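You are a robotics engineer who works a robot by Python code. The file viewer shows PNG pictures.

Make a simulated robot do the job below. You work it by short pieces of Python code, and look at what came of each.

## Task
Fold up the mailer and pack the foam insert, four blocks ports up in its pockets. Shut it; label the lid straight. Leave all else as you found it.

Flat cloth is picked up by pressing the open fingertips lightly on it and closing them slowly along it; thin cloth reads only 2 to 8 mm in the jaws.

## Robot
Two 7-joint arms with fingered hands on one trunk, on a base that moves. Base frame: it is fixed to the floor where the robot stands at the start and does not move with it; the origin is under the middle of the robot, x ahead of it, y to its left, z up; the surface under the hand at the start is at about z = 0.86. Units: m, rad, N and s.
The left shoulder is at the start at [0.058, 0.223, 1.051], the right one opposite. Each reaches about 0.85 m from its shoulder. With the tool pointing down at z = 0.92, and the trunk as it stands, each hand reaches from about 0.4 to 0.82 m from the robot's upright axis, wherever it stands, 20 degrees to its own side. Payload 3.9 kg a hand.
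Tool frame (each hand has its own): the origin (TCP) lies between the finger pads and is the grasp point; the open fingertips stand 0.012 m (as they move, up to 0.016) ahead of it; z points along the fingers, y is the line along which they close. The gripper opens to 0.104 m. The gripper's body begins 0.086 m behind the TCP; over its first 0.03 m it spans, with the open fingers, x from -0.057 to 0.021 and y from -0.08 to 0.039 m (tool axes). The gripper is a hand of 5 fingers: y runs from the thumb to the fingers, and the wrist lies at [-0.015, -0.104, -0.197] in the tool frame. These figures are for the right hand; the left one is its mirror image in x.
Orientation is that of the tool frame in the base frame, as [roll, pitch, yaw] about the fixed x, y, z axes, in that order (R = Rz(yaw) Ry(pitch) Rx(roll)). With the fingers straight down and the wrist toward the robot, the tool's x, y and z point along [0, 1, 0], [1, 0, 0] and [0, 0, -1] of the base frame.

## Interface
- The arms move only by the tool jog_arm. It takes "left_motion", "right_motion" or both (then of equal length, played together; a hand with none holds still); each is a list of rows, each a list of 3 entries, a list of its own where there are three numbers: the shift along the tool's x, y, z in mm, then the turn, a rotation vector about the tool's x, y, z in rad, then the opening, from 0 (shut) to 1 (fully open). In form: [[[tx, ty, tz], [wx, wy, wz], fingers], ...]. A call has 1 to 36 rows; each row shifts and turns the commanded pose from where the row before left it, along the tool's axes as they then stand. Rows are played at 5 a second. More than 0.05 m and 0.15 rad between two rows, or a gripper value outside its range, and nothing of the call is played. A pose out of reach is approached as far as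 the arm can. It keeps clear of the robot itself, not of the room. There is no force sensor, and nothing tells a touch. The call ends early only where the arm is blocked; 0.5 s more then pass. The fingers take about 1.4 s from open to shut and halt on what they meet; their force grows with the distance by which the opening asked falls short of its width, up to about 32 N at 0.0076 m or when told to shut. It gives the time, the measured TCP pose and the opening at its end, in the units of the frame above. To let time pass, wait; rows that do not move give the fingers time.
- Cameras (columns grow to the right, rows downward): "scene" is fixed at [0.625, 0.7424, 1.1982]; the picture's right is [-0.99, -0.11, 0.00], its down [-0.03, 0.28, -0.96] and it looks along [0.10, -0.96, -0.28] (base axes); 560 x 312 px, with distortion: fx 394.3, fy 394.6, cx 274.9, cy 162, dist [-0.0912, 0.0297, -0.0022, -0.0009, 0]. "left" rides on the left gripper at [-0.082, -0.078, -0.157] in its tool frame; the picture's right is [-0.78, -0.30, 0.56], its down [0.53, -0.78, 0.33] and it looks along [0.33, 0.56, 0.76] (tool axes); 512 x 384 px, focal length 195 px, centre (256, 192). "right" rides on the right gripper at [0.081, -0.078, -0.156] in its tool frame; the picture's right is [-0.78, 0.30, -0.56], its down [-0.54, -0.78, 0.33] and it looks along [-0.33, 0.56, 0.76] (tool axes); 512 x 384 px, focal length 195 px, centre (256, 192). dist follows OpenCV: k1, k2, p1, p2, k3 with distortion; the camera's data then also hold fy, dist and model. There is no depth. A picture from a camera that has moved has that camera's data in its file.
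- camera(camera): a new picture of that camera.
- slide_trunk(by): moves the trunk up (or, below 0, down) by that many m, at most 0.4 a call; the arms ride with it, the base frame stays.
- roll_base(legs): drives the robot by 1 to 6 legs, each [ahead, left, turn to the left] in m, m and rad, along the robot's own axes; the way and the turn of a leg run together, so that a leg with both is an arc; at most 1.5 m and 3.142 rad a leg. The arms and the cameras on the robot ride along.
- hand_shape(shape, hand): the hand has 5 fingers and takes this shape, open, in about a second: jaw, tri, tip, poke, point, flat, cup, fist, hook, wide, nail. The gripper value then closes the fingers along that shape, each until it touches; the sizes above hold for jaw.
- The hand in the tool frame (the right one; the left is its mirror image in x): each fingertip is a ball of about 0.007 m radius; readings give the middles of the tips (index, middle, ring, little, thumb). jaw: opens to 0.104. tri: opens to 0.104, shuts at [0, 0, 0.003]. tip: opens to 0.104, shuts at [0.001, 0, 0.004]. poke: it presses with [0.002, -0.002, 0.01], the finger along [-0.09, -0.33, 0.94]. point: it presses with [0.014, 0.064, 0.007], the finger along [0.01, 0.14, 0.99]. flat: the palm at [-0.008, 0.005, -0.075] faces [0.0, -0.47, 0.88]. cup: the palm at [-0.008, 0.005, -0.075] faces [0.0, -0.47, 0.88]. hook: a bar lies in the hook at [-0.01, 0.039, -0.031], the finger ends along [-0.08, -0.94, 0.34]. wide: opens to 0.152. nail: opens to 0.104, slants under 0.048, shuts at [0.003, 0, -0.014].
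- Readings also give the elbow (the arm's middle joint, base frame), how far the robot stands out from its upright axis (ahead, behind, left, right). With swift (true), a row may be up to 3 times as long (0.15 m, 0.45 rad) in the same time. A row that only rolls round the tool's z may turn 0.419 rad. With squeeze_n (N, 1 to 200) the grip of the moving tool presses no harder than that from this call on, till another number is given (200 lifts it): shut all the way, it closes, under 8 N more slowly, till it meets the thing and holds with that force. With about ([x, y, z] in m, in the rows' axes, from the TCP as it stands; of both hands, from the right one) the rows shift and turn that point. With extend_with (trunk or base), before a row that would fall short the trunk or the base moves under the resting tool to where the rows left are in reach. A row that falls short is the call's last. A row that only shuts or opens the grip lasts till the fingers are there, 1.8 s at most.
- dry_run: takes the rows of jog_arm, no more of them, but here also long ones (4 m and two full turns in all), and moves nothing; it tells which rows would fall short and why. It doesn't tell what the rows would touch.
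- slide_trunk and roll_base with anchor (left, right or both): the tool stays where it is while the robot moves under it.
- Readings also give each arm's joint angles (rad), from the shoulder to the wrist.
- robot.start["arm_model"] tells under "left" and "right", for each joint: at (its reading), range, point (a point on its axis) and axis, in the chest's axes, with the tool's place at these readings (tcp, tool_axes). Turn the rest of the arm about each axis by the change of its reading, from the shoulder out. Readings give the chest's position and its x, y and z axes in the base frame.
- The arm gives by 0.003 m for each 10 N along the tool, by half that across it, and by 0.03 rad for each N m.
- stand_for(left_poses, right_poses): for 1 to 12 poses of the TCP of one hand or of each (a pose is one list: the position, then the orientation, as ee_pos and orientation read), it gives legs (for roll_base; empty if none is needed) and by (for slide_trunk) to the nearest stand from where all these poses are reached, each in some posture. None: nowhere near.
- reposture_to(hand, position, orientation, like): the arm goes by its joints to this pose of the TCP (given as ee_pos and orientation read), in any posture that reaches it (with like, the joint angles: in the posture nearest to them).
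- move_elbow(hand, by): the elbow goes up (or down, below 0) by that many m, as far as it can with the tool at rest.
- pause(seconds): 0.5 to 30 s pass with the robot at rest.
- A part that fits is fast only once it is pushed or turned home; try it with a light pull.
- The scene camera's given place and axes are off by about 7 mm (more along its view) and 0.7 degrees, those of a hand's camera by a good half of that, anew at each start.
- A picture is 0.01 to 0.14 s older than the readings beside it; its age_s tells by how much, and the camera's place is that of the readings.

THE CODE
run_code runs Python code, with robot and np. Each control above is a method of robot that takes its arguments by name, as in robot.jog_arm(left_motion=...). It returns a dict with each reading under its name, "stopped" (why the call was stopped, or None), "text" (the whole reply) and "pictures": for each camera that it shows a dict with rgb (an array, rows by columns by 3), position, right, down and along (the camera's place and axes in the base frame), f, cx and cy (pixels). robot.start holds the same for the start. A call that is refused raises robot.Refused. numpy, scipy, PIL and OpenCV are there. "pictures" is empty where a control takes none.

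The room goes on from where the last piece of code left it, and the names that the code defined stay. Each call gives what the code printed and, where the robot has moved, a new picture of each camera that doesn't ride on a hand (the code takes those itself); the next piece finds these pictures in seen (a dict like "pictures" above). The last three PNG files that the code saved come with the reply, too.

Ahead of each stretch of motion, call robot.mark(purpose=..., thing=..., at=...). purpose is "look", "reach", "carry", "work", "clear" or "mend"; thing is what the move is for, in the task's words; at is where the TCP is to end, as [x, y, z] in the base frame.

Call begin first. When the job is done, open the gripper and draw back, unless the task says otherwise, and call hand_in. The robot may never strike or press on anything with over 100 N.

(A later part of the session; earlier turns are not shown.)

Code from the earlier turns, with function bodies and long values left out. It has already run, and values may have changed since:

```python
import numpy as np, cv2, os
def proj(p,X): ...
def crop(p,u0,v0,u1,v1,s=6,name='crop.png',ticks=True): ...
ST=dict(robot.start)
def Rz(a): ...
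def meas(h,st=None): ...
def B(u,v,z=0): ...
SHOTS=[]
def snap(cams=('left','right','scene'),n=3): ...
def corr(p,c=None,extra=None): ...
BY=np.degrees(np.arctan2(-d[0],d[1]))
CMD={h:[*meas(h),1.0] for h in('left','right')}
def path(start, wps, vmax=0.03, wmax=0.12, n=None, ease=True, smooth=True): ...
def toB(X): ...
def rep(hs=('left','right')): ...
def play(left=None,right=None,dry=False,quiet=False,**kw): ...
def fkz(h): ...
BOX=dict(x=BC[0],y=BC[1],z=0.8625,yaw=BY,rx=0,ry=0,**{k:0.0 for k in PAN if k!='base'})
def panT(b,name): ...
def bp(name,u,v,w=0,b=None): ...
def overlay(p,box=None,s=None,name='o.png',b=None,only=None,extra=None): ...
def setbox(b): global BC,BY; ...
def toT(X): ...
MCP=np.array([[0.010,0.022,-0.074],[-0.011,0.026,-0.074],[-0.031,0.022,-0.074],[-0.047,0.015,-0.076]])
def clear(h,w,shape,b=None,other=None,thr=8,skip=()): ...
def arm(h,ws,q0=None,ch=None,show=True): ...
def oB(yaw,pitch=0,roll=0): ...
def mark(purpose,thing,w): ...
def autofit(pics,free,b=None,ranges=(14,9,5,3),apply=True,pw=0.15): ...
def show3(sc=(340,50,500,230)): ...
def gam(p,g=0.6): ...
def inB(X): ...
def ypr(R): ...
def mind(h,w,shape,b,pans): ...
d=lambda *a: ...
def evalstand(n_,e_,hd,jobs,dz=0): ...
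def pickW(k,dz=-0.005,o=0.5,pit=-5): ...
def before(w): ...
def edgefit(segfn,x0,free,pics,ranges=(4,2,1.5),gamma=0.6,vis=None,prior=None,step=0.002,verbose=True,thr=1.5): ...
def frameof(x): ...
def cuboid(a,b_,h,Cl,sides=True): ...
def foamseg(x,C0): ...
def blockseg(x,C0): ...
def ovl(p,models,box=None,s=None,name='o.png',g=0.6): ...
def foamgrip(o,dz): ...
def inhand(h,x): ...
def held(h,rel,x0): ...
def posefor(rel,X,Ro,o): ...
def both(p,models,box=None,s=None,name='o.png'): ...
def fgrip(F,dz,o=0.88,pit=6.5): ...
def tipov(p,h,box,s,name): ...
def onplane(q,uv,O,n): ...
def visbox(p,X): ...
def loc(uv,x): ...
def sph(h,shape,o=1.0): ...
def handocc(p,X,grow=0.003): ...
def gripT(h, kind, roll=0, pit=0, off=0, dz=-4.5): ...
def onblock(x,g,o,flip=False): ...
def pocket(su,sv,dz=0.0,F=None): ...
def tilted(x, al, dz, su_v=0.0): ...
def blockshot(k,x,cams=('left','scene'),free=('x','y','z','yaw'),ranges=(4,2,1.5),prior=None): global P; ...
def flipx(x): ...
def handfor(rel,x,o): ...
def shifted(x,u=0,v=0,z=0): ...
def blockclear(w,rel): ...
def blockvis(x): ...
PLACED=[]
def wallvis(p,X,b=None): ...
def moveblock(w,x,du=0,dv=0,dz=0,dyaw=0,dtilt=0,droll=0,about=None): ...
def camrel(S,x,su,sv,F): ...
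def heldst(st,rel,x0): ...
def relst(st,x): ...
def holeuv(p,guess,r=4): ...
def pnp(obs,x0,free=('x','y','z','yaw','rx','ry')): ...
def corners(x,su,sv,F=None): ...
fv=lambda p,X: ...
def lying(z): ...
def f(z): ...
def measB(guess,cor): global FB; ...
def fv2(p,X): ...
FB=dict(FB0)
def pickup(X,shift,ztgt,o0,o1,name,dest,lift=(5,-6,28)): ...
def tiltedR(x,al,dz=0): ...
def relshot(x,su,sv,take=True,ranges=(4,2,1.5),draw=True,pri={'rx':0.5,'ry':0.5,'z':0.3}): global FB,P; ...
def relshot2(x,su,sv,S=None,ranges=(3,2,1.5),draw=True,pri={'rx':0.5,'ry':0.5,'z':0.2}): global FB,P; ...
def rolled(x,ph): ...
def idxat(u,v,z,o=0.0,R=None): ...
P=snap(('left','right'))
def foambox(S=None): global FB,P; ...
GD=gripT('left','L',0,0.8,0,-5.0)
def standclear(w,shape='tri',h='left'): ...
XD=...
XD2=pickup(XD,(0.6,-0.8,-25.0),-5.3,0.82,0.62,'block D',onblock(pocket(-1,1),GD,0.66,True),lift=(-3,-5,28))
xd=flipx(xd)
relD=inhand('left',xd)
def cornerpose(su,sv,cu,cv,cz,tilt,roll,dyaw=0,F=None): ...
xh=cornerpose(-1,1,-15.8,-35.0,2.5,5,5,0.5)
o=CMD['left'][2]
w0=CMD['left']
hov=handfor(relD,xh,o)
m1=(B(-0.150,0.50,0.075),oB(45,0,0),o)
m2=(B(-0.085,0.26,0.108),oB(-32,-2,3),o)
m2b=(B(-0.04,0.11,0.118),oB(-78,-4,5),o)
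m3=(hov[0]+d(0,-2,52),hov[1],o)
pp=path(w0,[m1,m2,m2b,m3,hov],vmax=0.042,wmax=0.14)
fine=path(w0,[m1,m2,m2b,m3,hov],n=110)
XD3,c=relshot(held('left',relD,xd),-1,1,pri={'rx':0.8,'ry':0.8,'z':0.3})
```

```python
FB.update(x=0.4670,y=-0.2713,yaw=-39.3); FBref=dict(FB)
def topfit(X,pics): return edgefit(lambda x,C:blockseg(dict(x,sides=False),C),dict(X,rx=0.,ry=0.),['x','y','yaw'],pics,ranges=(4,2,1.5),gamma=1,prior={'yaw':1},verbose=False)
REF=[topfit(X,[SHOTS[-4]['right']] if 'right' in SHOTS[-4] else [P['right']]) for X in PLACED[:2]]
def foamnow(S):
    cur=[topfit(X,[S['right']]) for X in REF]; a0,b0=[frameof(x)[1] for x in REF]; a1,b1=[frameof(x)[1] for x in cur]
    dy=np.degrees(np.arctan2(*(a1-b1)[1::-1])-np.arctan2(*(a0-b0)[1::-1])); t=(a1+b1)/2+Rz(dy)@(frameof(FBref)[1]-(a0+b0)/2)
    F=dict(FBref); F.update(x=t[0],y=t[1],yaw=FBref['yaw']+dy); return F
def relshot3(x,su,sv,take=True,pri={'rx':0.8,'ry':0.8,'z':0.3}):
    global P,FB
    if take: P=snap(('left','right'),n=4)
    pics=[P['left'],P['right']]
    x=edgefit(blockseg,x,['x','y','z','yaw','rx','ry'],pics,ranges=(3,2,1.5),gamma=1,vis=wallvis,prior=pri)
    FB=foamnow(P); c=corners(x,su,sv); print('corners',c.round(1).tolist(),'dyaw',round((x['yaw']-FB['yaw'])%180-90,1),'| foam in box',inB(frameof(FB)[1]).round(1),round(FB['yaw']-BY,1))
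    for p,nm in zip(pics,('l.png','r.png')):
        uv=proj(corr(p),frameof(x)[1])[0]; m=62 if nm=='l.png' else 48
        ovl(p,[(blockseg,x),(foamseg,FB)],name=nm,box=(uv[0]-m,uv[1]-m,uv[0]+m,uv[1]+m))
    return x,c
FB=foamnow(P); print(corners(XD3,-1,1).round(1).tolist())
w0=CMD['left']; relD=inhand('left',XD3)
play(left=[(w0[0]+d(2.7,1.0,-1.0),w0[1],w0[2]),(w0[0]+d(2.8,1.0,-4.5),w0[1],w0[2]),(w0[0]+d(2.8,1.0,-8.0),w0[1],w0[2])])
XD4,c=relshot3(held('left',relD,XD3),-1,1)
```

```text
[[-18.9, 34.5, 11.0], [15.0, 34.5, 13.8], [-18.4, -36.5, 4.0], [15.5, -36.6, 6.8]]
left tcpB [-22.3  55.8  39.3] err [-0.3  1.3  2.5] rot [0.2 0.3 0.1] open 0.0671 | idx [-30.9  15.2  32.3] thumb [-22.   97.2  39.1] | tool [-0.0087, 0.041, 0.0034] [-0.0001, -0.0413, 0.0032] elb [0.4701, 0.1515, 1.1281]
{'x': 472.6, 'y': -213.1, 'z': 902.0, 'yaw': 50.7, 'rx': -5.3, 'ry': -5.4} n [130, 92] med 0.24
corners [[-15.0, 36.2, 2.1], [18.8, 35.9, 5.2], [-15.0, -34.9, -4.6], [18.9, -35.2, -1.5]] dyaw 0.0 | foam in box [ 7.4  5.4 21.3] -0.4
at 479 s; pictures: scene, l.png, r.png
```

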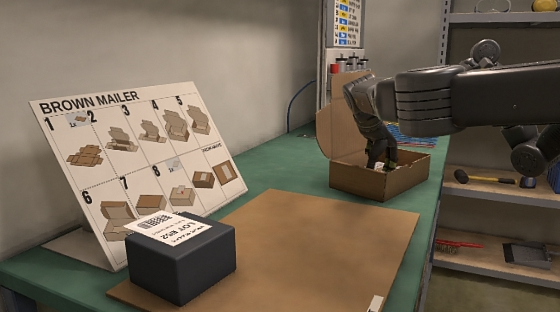

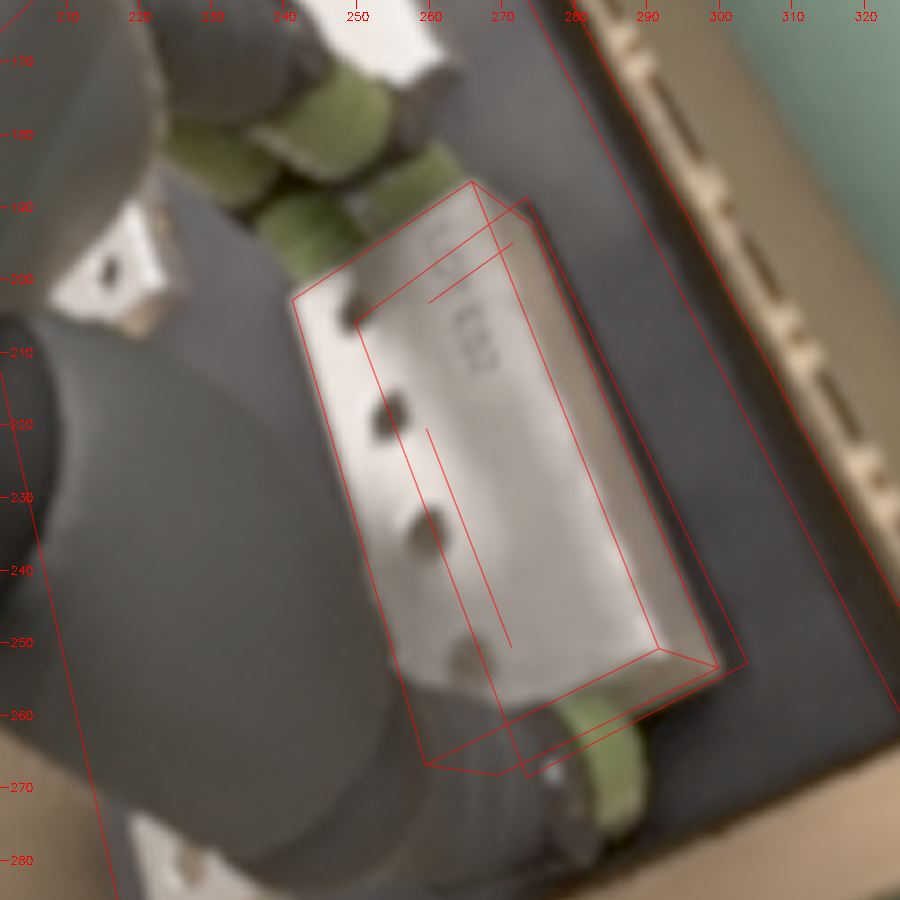

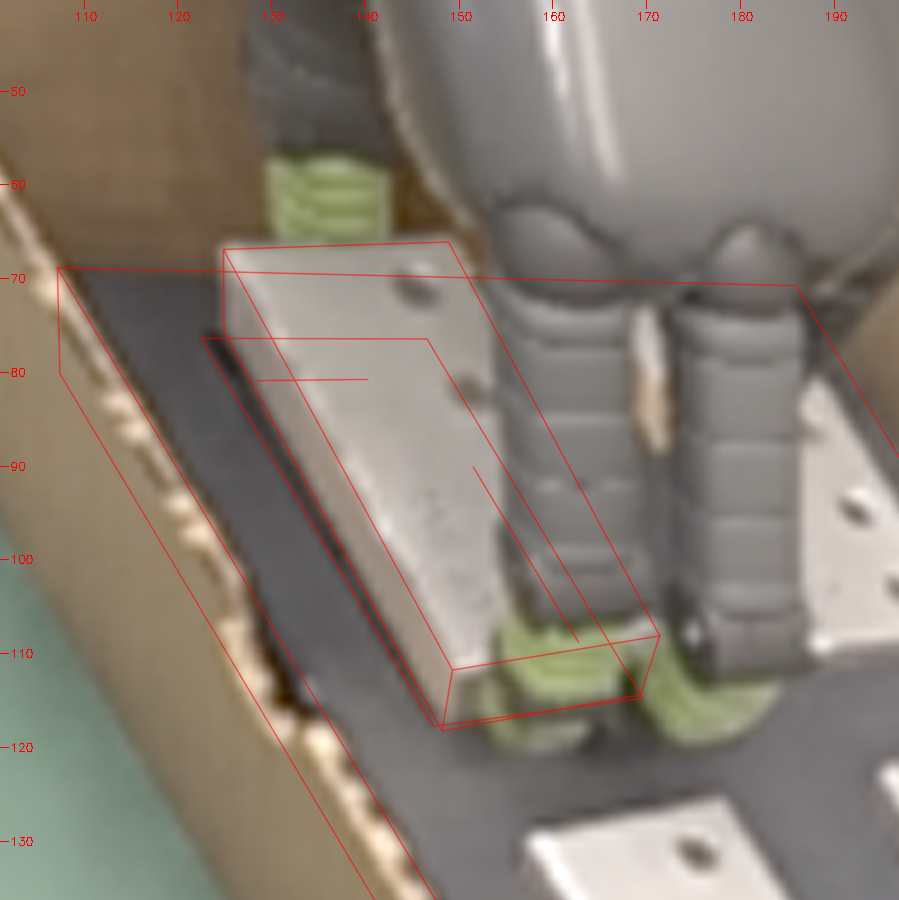

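```python
w0=CMD['left']; relD=inhand('left',XD4)
play(left=[(w0[0]+d(-1.6,-1.8,0),w0[1],w0[2]),(w0[0]+d(-2.9,-4.2,0),w0[1],w0[2]),(w0[0]+d(-3.1,-6.5,0),w0[1],w0[2])])
P=snap(('left','right'),n=4); autofit([P['right']],['x','y','yaw'],ranges=(3,2))
XD5,c=relshot3(held('left',relD,XD4),-1,1,take=False)
```

```text
left tcpB [-24.4  47.5  39.3] err [ 0.8 -0.5  2.5] rot [0.2 0.3 0.2] open 0.0671 | idx [-32.9   7.   32.2] thumb [-24.1  89.   39.1] | tool [-0.0087, 0.041, 0.0034] [-0.0001, -0.0413, 0.0032] elb [0.4659, 0.1499, 1.1272]
{'x': 0.4574, 'y': -0.2711, 'yaw': -39.0} n 114 med 0.37 centre n,e [ 0.5215 -0.1038]
{'x': 466.1, 'y': -216.1, 'z': 901.9, 'yaw': 51.0, 'rx': -5.0, 'ry': -5.1} n [129, 91] med 0.18
corners [[-15.7, 36.4, 1.9], [18.2, 35.8, 4.9], [-16.4, -34.7, -4.4], [17.4, -35.3, -1.5]] dyaw -0.6 | foam in box [ 6.3  0.1 21.3] 0.7
at 480 s; pictures: scene, l.png, r.png
```

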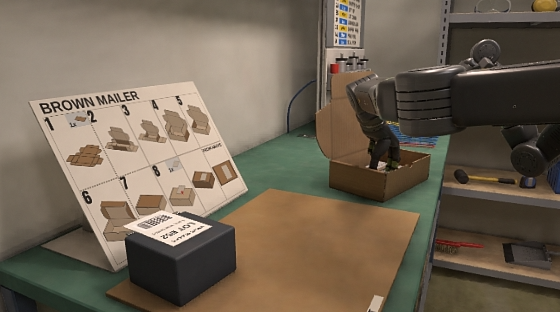

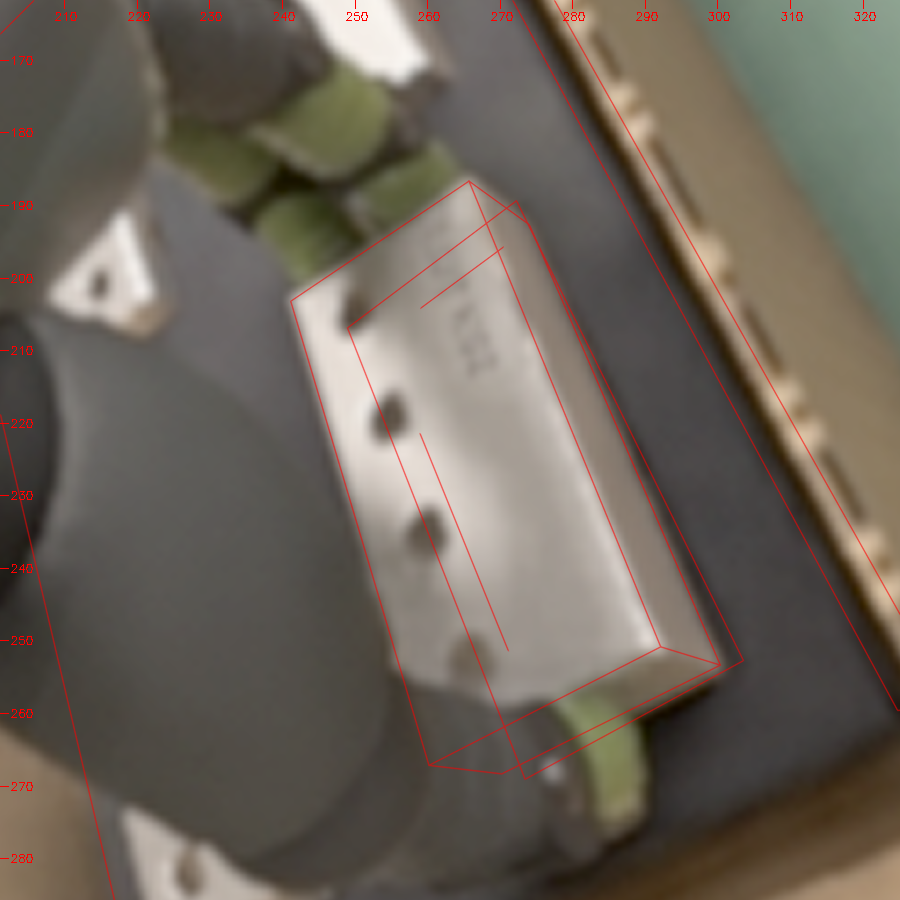

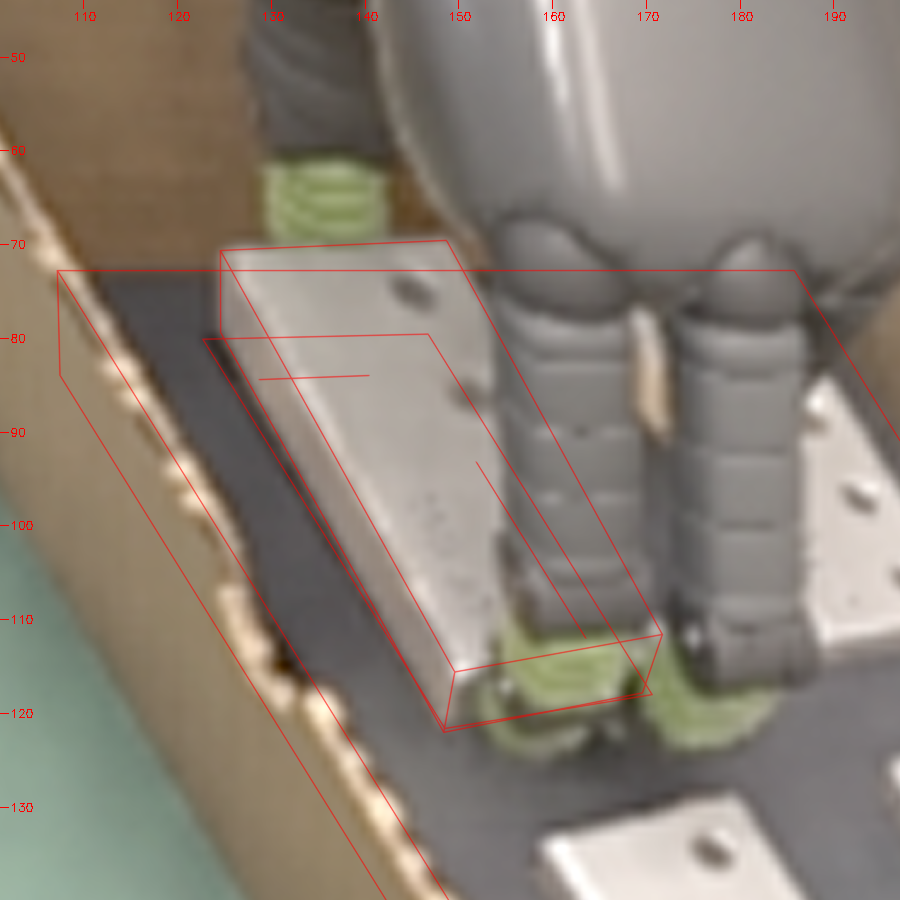

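```python
w0=CMD['left']; relD=inhand('left',XD5); R_,t_=frameof(XD5); E=t_+R_@[-0.0357,0.017,-0.018]+(w0[0]-meas('left')[0])
mark('carry','block D',w0[0]+d(0,0,-4))
pp=[moveblock(w0,XD5,-0.3*s1,0.4*s1,0.6*s,0.9*s1,5.0*s,4.5*s,about=E) for s,s1 in((0.15,0.6),(0.45,1),(0.75,1),(1,1))]
print(ypr(pp[-1][1]),clear('left',(pp[-1][0],pp[-1][1],0.68),'tri',thr=8))
play(left=pp)
XD6,c=relshot3(held('left',relD,XD5),-1,1)
```

```text
[-89.32605395   0.721727     0.27873308] ['earFL:th 7', 'stripL:th 8', 'inL:th 5']
left tcpB [-23.9  52.   35.4] err [0.4 1.  2.6] rot [-0.2  0.3  0.3] open 0.0671 | idx [-31.9  10.8  32.7] thumb [-24.7  93.2  31.4] | tool [-0.0087, 0.041, 0.0034] [-0.0001, -0.0413, 0.0032] elb [0.4674, 0.1537, 1.1132]
{'x': 468.2, 'y': -213.9, 'z': 898.1, 'yaw': 51.5, 'rx': -2.2, 'ry': 0.6} n [131, 109] med 0.23
corners [[-16.8, 37.2, -4.7], [17.2, 37.2, -3.3], [-16.9, -34.2, -4.0], [17.1, -34.2, -2.6]] dyaw -0.1 | foam in box [ 6.4  0.4 21.3] 0.7
at 481 s; pictures: scene, l.png, r.png
```

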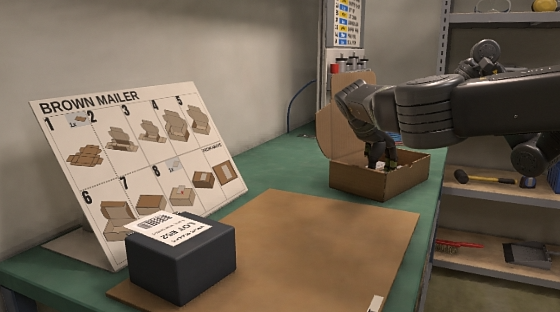

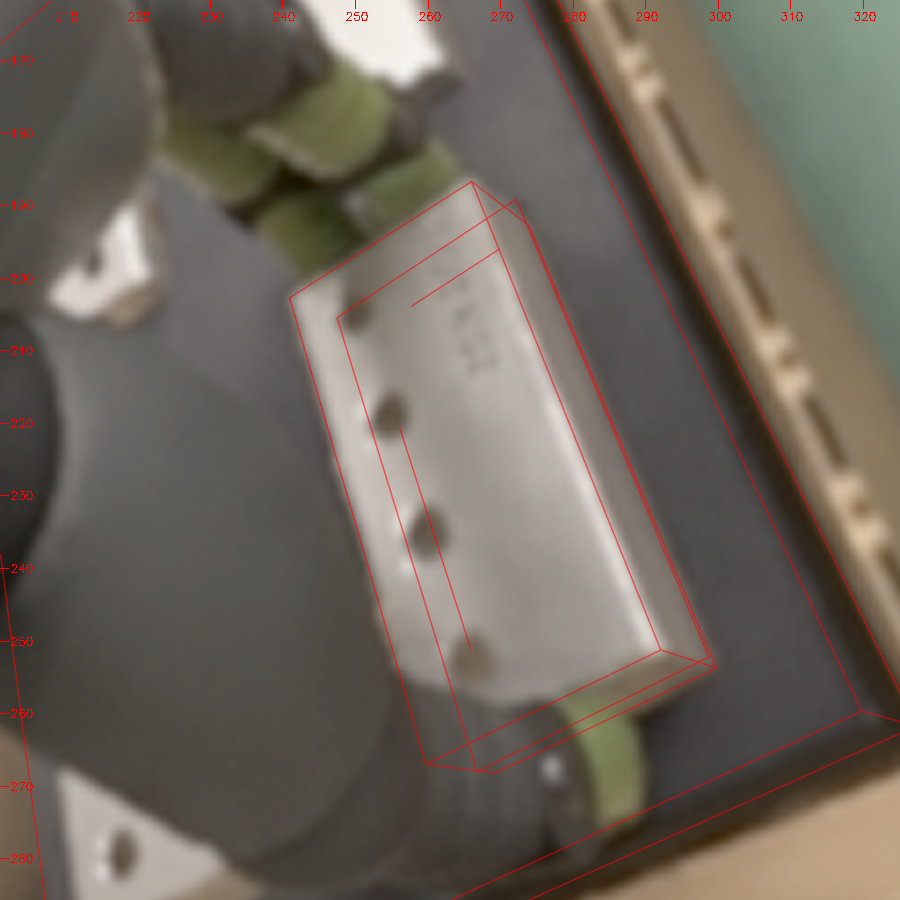

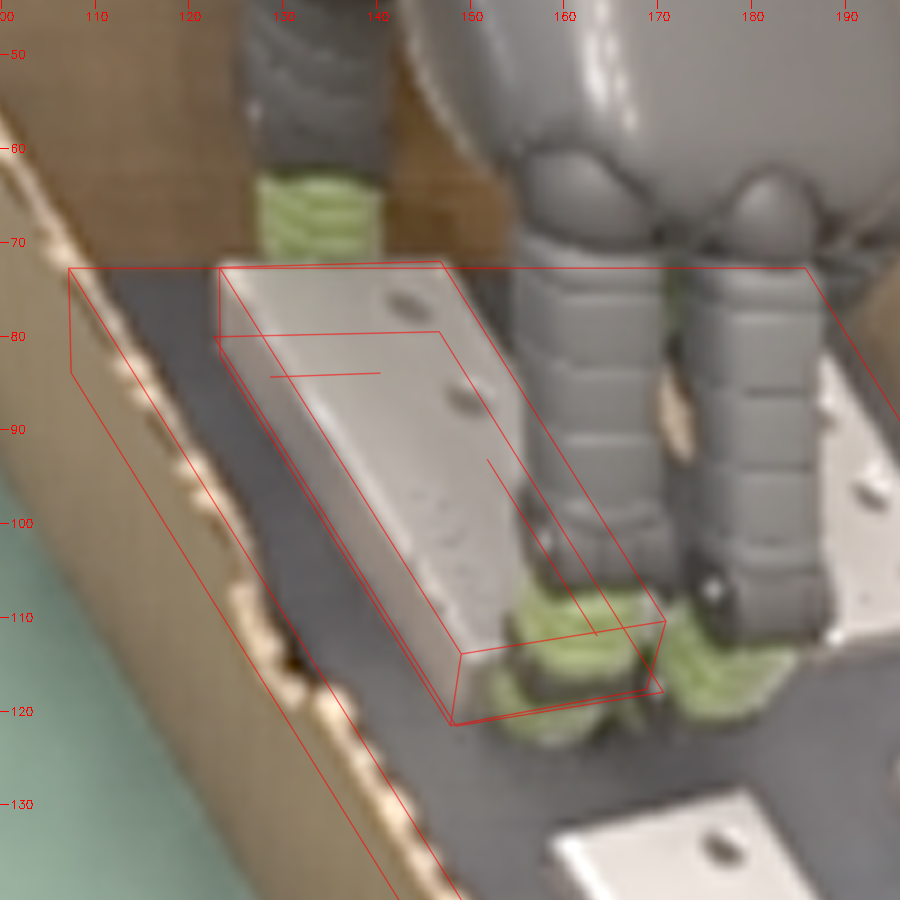

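```python
w0=CMD['left']
a=(w0[0]+d(0,-0.5,0),w0[1],0.69); b=(w0[0]+d(0,-1.5,0.5),w0[1],0.735)
e1=(b[0]+d(0,-0.5,18),w0[1],0.735); e2=(b[0]+d(-14,12,80),oB(-82,3,3),0.735)
mark('clear','block D',e2)
pp=path(b,[e1,e2],vmax=0.026)
print([round(float(mind('left',w,'tri',BOX,['inL','stripL','front'])[0]),1) for w in [a,b]+pp])
play(left=[a,b,b]+pp)
P=snap(n=4); FB['full']={(1,-1),(-1,-1),(1,1),(-1,1)}
for su,sv in((1,-1),(-1,-1),(1,1),(-1,1)):
    x=edgefit(lambda x,C:blockseg(dict(x,sides=False),C),pocket(su,sv,-0.002),['x','y','z','yaw','rx','ry'],[P['left'],P['right']],ranges=(3,2,1.5),gamma=1,vis=wallvis,verbose=False,prior={'rx':0.1,'ry':0.1})
    print(su,sv,corners(x,su,sv).round(1).tolist())
crop(gam(P['left'],0.75),180,110,440,330,4.5,'l.png'); crop(gam(P['right'],0.75),70,20,290,215,5,'r.png');
```

```text
[4.7, 4.3, 5.2, 7.0, 9.8, 22.3, 31.4]
left tcpB [-38.3  62.3 115.9] err [-0.1  0.8  2.6] rot [ 0.2 -0.   0.4] open 0.0763 | idx [-40.4  16.1 113.9] thumb [-45.2 107.7 110.1] | tool [-0.0089, 0.0453, 0.0038] [-0.0004, -0.0461, 0.0035] elb [0.4918, 0.2002, 1.1648]
1 -1 [[-16.5, 36.6, -10.5], [17.4, 37.1, -9.1], [-15.5, -34.7, -12.8], [18.5, -34.2, -11.4]]
-1 -1 [[-17.3, 34.5, -10.1], [16.7, 35.0, -9.5], [-16.2, -36.8, -8.8], [17.8, -36.3, -8.2]]
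1 1 [[-17.4, 33.9, -8.1], [16.6, 34.7, -8.2], [-15.7, -37.5, -9.5], [18.3, -36.7, -9.7]]
-1 1 [[-16.3, 35.2, -9.7], [17.7, 35.6, -9.1], [-15.6, -36.2, -10.3], [18.4, -35.8, -9.7]]
at 483 s; pictures: scene, l.png, r.png
```

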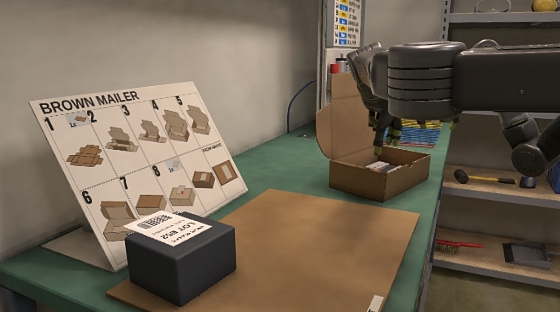

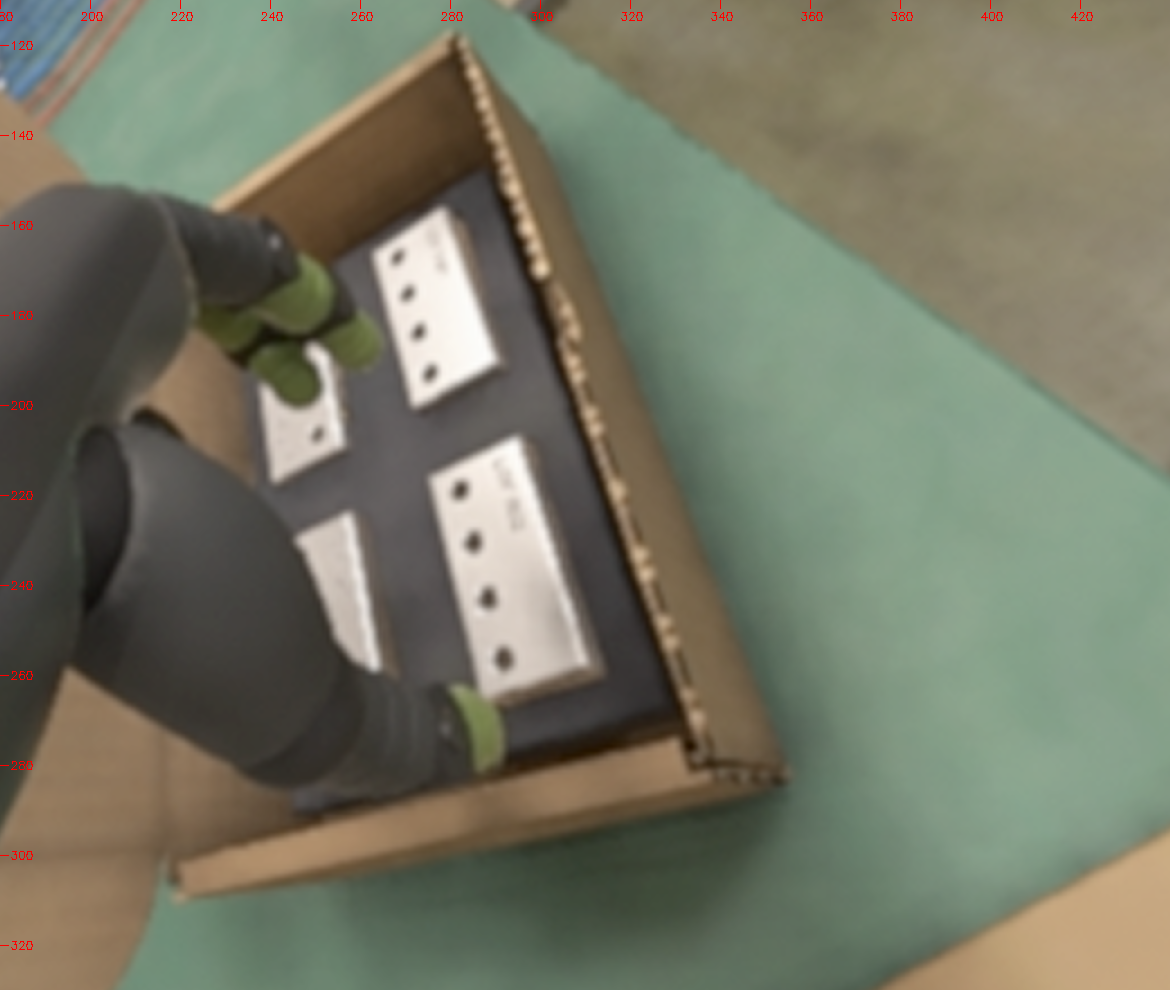

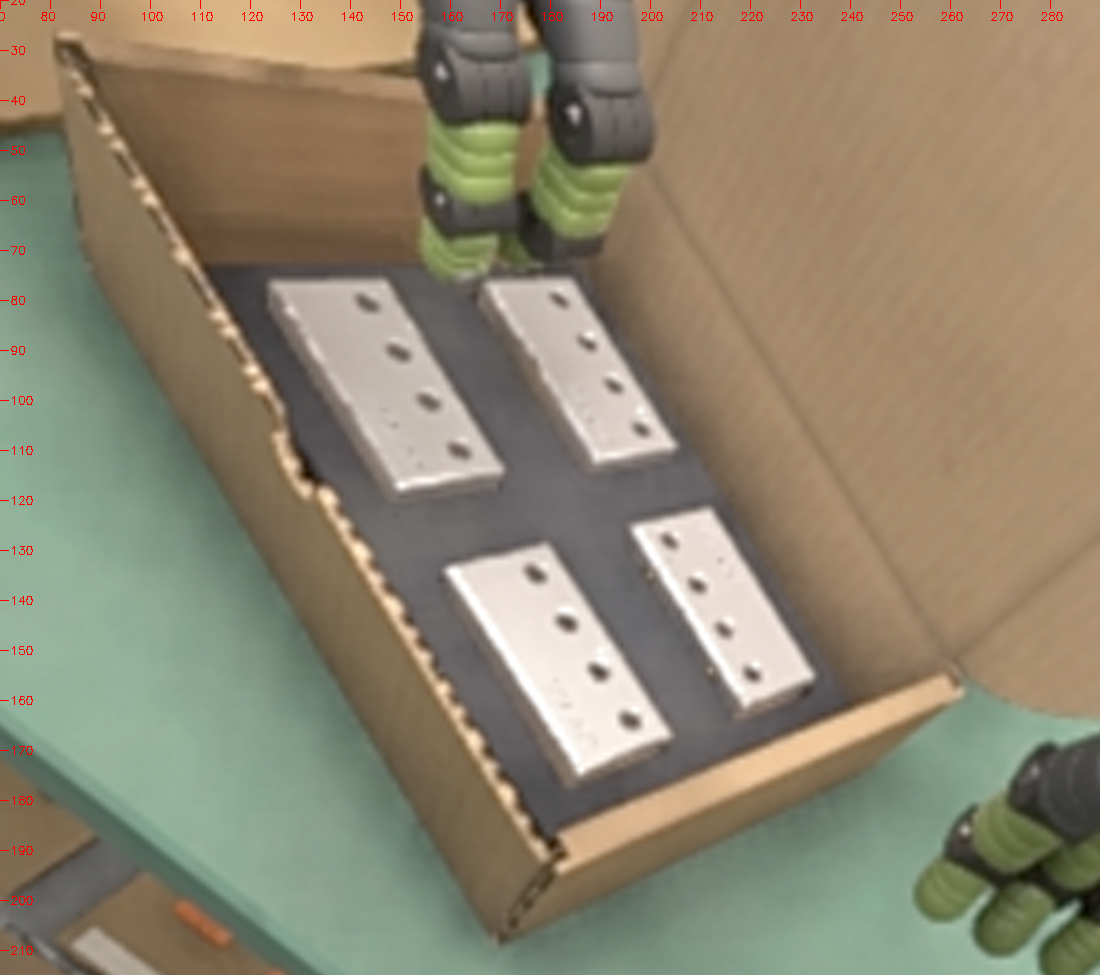

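```python
print(MCP)
b_=autofit([P['right'],P['scene'],P['left']],['x','y','yaw','back','lid','tuck','wingL','wingR','front'],ranges=(4,3,2),apply=False,pw=0.3)
b_=autofit([SHOTS[-1]['right'],SHOTS[-1]['scene']]+[s['left'] for s in SHOTS if abs(s[list(s)[0]].get('st',{}).get('time',0)-373.9)<0.1],['lid','tuck','wingL','wingR'],ranges=(3,2),apply=False,pw=0.1)
setbox({k:b_[k] for k in('lid',)})
S=[s for s in SHOTS if abs(s[list(s)[0]].get('st',{}).get('time',0)-364.9)<0.1][-1]
crop(S['left'],60,0,370,200,4.2,'l.png'); overlay(P['right'],name='r.png',s=2.2); crop(P['scene'],20,80,260,290,5,'s.png');
```

```text
[[ 0.01   0.022 -0.074]
 [-0.011  0.026 -0.074]
 [-0.031  0.022 -0.074]
 [-0.047  0.015 -0.076]]
{'x': 0.4576, 'y': -0.272, 'yaw': -38.7, 'back': 89.1, 'lid': -2.6, 'tuck': -6.9, 'wingL': -3.9, 'wingR': -1.3, 'front': 89.0} n 430 med 0.41 centre n,e [ 0.5219 -0.1046]
{'lid': -1.0, 'tuck': -10.0, 'wingL': -4.6, 'wingR': -5.8} n 423 med 0.46 centre n,e [ 0.5215 -0.1038]
at 483 s; pictures: l.png, r.png, s.png
```

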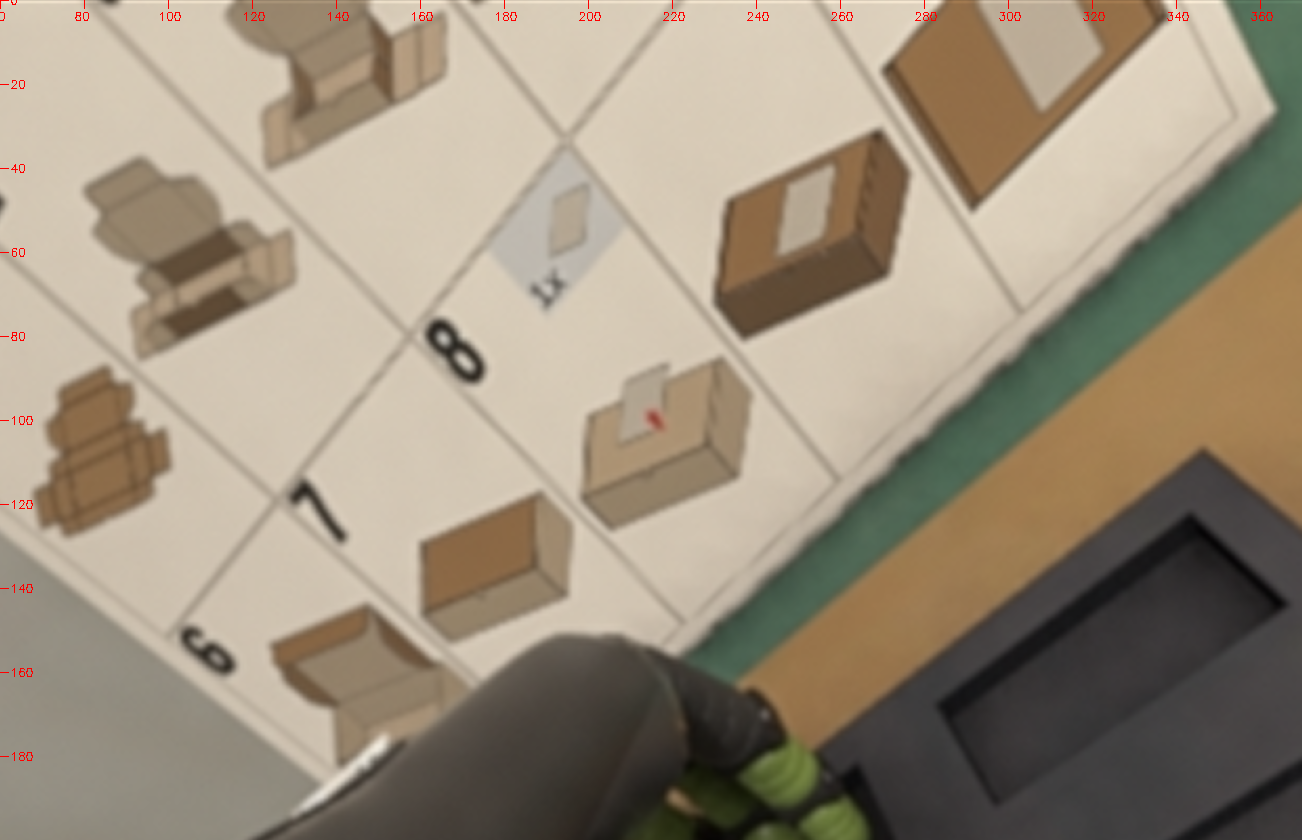

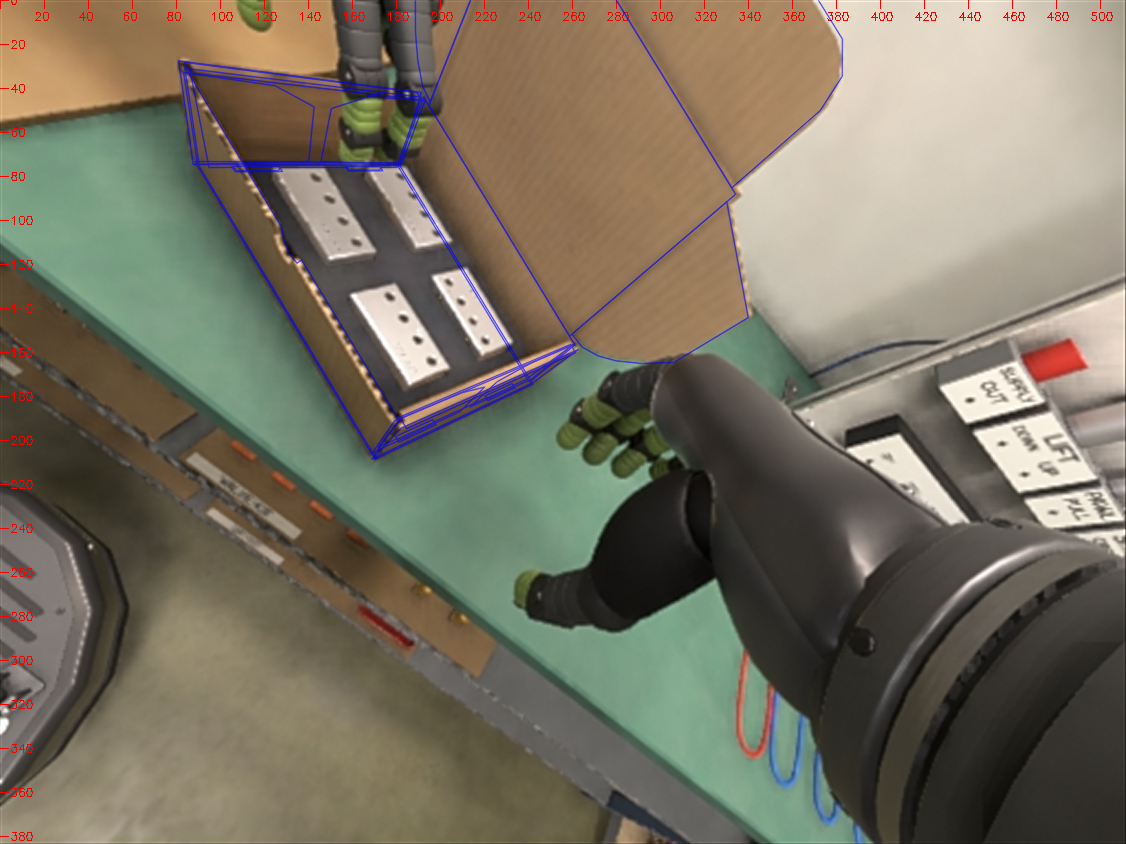

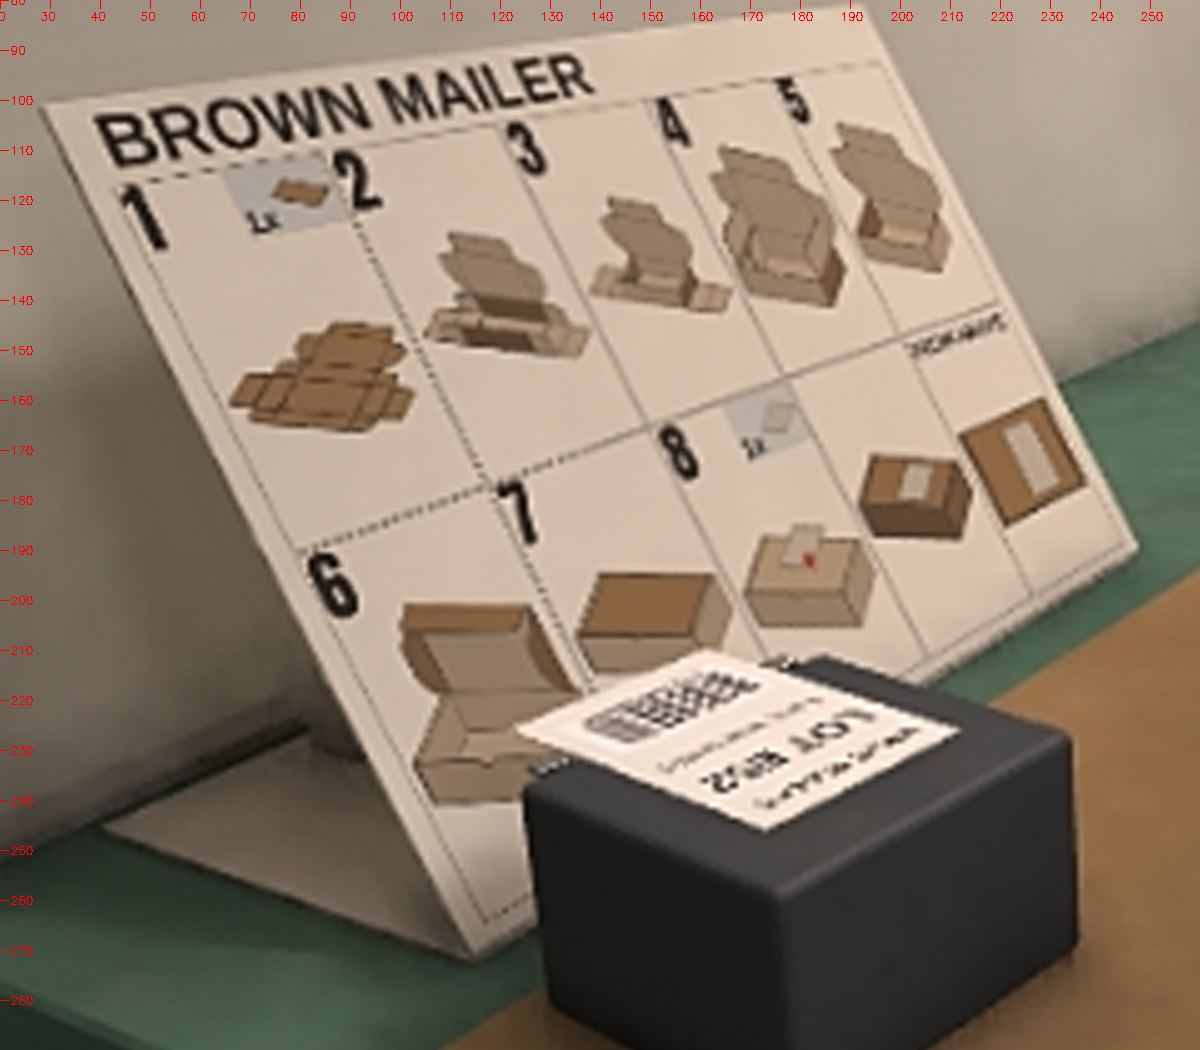

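```python
setbox(dict(back=88.7,lid=-2.2,tuck=0,wingL=0,wingR=0,front=88.5))
def lidstate(th,psi,phi=0,b=None):
    b=dict(b or BOX); b.update(lid=th+(90-b['back']),wingL=psi,wingR=psi,tuck=phi); return b
FT=np.array([0.0122,0.096,-0.0236]); f_t=(FT-MCP[0]); f_t/=np.linalg.norm(f_t); n_t=np.array([0,-f_t[2],f_t[1]]); n_t/=np.linalg.norm(n_t)
def flatR(h,ga,de,rho):
    f=Rz(ga)@np.array([np.cos(np.radians(de)),0,-np.sin(np.radians(de))]); n0=Rz(ga)@np.array([0,1,0]); dn=np.cross(n0,f)
    if dn[2]>0: dn=-dn
    n=n0*np.cos(np.radians(rho))+dn*np.sin(np.radians(rho))
    R=np.stack([f,n,np.cross(f,n)],1)@np.stack([f_t,n_t,np.cross(f_t,n_t)],1).T
    if h=='left': R=np.diag([1,-1,1])@R@np.diag([-1,1,1])
    return Rz(BY)@R
def mir(h,v): return np.array(v)*([-1,1,1] if h=='left' else 1)
def wingframe(h,b):
    k='wingL' if h=='left' else 'wingR'; sv=1 if h=='left' else -1
    O=bp(k,146,sv*107,-1.25,b); R,_=panT(b,k); return O,R[:,0],sv*R[:,1],-R[:,2]   # origin, s, w, outer normal
def wingpose(h,th,psi,ga,de,rho,L0=0.026,s0=0.113,gap=0.0,tipsw=None):
    b=lidstate(th,psi); O,es,ew,en=wingframe(h,b); R=flatR(h,ga,de,rho); f=R@mir(h,f_t)
    if tipsw is None:
        m=np.cross(es,f); m/=np.linalg.norm(m); m*=np.sign(m@(ew+en))
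        tip=O+es*s0+ew*0.0595+m*(0.008+0.0008+gap)+f*L0
    else: tip=O+es*tipsw[0]+ew*tipsw[1]+en*(0.00825+gap)
    return (tip-R@mir(h,FT),R,1.0),np.array([(tip-O)@es,(tip-O)@ew,(tip-O)@en])
DE,RHO=22,28
sched=[(-3.5,0,36),(2,3,36),(2.5,10,34),(2.5,20,30),(3,30,26),(3,40,23),(3,50,21),(3,60,20),(3.5,70,20),(4,78,20),(5,86,21),(7,93,22),(14,96,22),(22,96,22),(30,96,22),(38,95,22),(45,94,22),(52,93,22)]
WP={}
for h in('left','right'):
    ws=[]; sw=None; last=None
    for th,psi,ga in sched:
        w,t=wingpose(h,th,psi,ga,DE,RHO,tipsw=sw)
        if sw is None and t[2]<0.00825: sw=(last[:2]+t[:2])/2; w,t=wingpose(h,th,psi,ga,DE,RHO,tipsw=sw)
        last=t; ws.append(w)
        if h=='left' or (th,psi) in((-3.5,0),(52,93)): print(h,th,psi,'tip',(toB(w[0]+w[1]@mir(h,FT))*1000).round(),'swn',(t*1000).round(),clear(h,w,'flat',lidstate(th,psi),thr=9))
    WP[h]=ws
for h in WP:
    for q0 in (np.array(ST[h+'_joint angles']),np.array([0.6,0.5,-0.5,1.6,0,0,0])):
        o=arm(h,WP[h],q0,show=False); print(h,[ (x[0].round(2).tolist(),round(x[1]*1000,1),(toB(x[3][3])*1000).round().tolist()) for x in (o[0],o[11],o[-1])])
```

```text
left -3.5 0 tip [110. 160. 171.] swn [104.  53.  25.] ['wingL:idx -0']
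left 2 3 tip [ 96. 159. 171.] swn [103.  51.  24.] ['wingL:idx -0']
left 2.5 10 tip [ 88. 159. 171.] swn [102.  49.  23.] ['wingL:idx -0']
left 2.5 20 tip [ 78. 158. 171.] swn [102.  47.  22.] ['wingL:idx -0']
left 3 30 tip [ 68. 156. 170.] swn [102.  45.  20.] ['wingL:idx -0']
left 3 40 tip [ 60. 151. 170.] swn [102.  42.  18.] ['wingL:idx -0']
left 3 50 tip [ 52. 145. 169.] swn [102.  40.  16.] ['wingL:idx -0']
left 3 60 tip [ 46. 137. 169.] swn [102.  38.  13.] ['wingL:idx -0']
left 3.5 70 tip [ 41. 127. 168.] swn [102.  36.   9.] ['wingL:idx -1']
left 4 78 tip [ 38. 122. 167.] swn [102.  35.   8.] ['wingL:idxT -0']
left 5 86 tip [ 35. 118. 167.] swn [102.  35.   8.] ['wingL:idxT -0']
left 7 93 tip [ 30. 113. 165.] swn [102.  35.   8.] ['wingL:idxT -0']
left 14 96 tip [ 18. 111. 158.] swn [102.  35.   8.] ['wingL:idxT 0']
left 22 96 tip [  6. 111. 149.] swn [102.  35.   8.] ['wingL:idxT -0']
left 30 96 tip [ -4. 111. 138.] swn [102.  35.   8.] ['wingL:idxT 0']
left 38 95 tip [-13. 112. 126.] swn [102.  35.   8.] ['wingL:idxT 0']
left 45 94 tip [-19. 113. 115.] swn [102.  35.   8.] ['wingL:idxT 0']
left 52 93 tip [-24. 113. 103.] swn [102.  35.   8.] ['wingL:idxT -0', 'sideL:midT 6', 'stripL:midT 5']
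right -3.5 0 tip [ 110. -160.  171.] swn [104.  53.  25.] ['wingR:idx -0']
right 52 93 tip [ -24. -113.  103.] swn [102.  35.   8.] ['wingR:idxT 0', 'sideR:midT 6', 'stripR:midT 5']
left [([1.57, 0.54, -1.67, 1.36, 2.2, -0.54, 0.47], np.float64(0.1), [-329.0, 483.0, 303.0]), ([2.2, 0.23, -2.53, 1.91, 2.62, 0.36, 0.82], np.float64(0.0), [-322.0, 393.0, 483.0]), ([2.05, 0.27, -2.55, 2.06, 2.71, 0.58, 0.57], np.float64(0.0), [-307.0, 411.0, 439.0])]
left [([0.92, 0.17, -0.42, 1.36, 1.16, -1.3, 0.57], np.float64(0.0), [-333.0, 376.0, 125.0]), ([0.66, 0.14, -0.52, 1.91, 0.71, -1.31, 1.11], np.float64(0.0), [-386.0, 350.0, 63.0]), ([0.42, 0.22, -0.55, 2.06, 0.64, -1.21, 1.09], np.float64(0.0), [-457.0, 361.0, 25.0])]
right [([0.9, -0.12, 1.03, 1.77, -2.8, 1.99, 2.98], np.float64(33.0), [-228.0, -82.0, 113.0]), ([0.76, -0.38, 1.01, 2.17, -2.83, 1.99, 2.98], np.float64(42.1), [-290.0, -12.0, 90.0]), ([0.48, -0.38, 1.04, 2.25, -2.56, 1.99, 2.98], np.float64(36.6), [-358.0, -29.0, 40.0])]
right [([0.35, 0.92, 0.1, 1.73, 1.54, -1.19, 0.63], np.float64(0.1), [-333.0, -402.0, 136.0]), ([0.08, 0.82, 0.18, 2.27, 1.04, -1.14, 1.24], np.float64(0.0), [-387.0, -395.0, 97.0]), ([-0.26, 0.7, 0.26, 2.38, 0.94, -1.01, 1.13], np.float64(0.0), [-473.0, -387.0, 73.0])]
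at 483 s; pictures: none, as the robot has not moved
```

```python
import inspect
P=snap(); show3(); rep()
```

```text
left tcpB [-38.3  62.3 115.9] err [-0.1  0.8  2.6] rot [ 0.2 -0.   0.4] open 0.0763 | idx [-40.4  16.1 113.9] thumb [-45.2 107.7 110.1] | tool [-0.0089, 0.0453, 0.0038] [-0.0004, -0.0461, 0.0035] elb [0.4918, 0.2002, 1.1648]
right tcpB [ -57.4 -194.4  133.6] err [ 0.4 -0.5 -0.8] rot [ 0.1 -0.   0. ] open 0.0623 | idx [ -28.6 -170.2  130. ] thumb [ -90.9 -215.   130.1] | tool [0.0058, 0.0371, 0.0038] [-0.0003, -0.0393, 0.0033] elb [0.0425, -0.3127, 0.9348]
at 483 s; pictures: r.png, l.png, s.png
```

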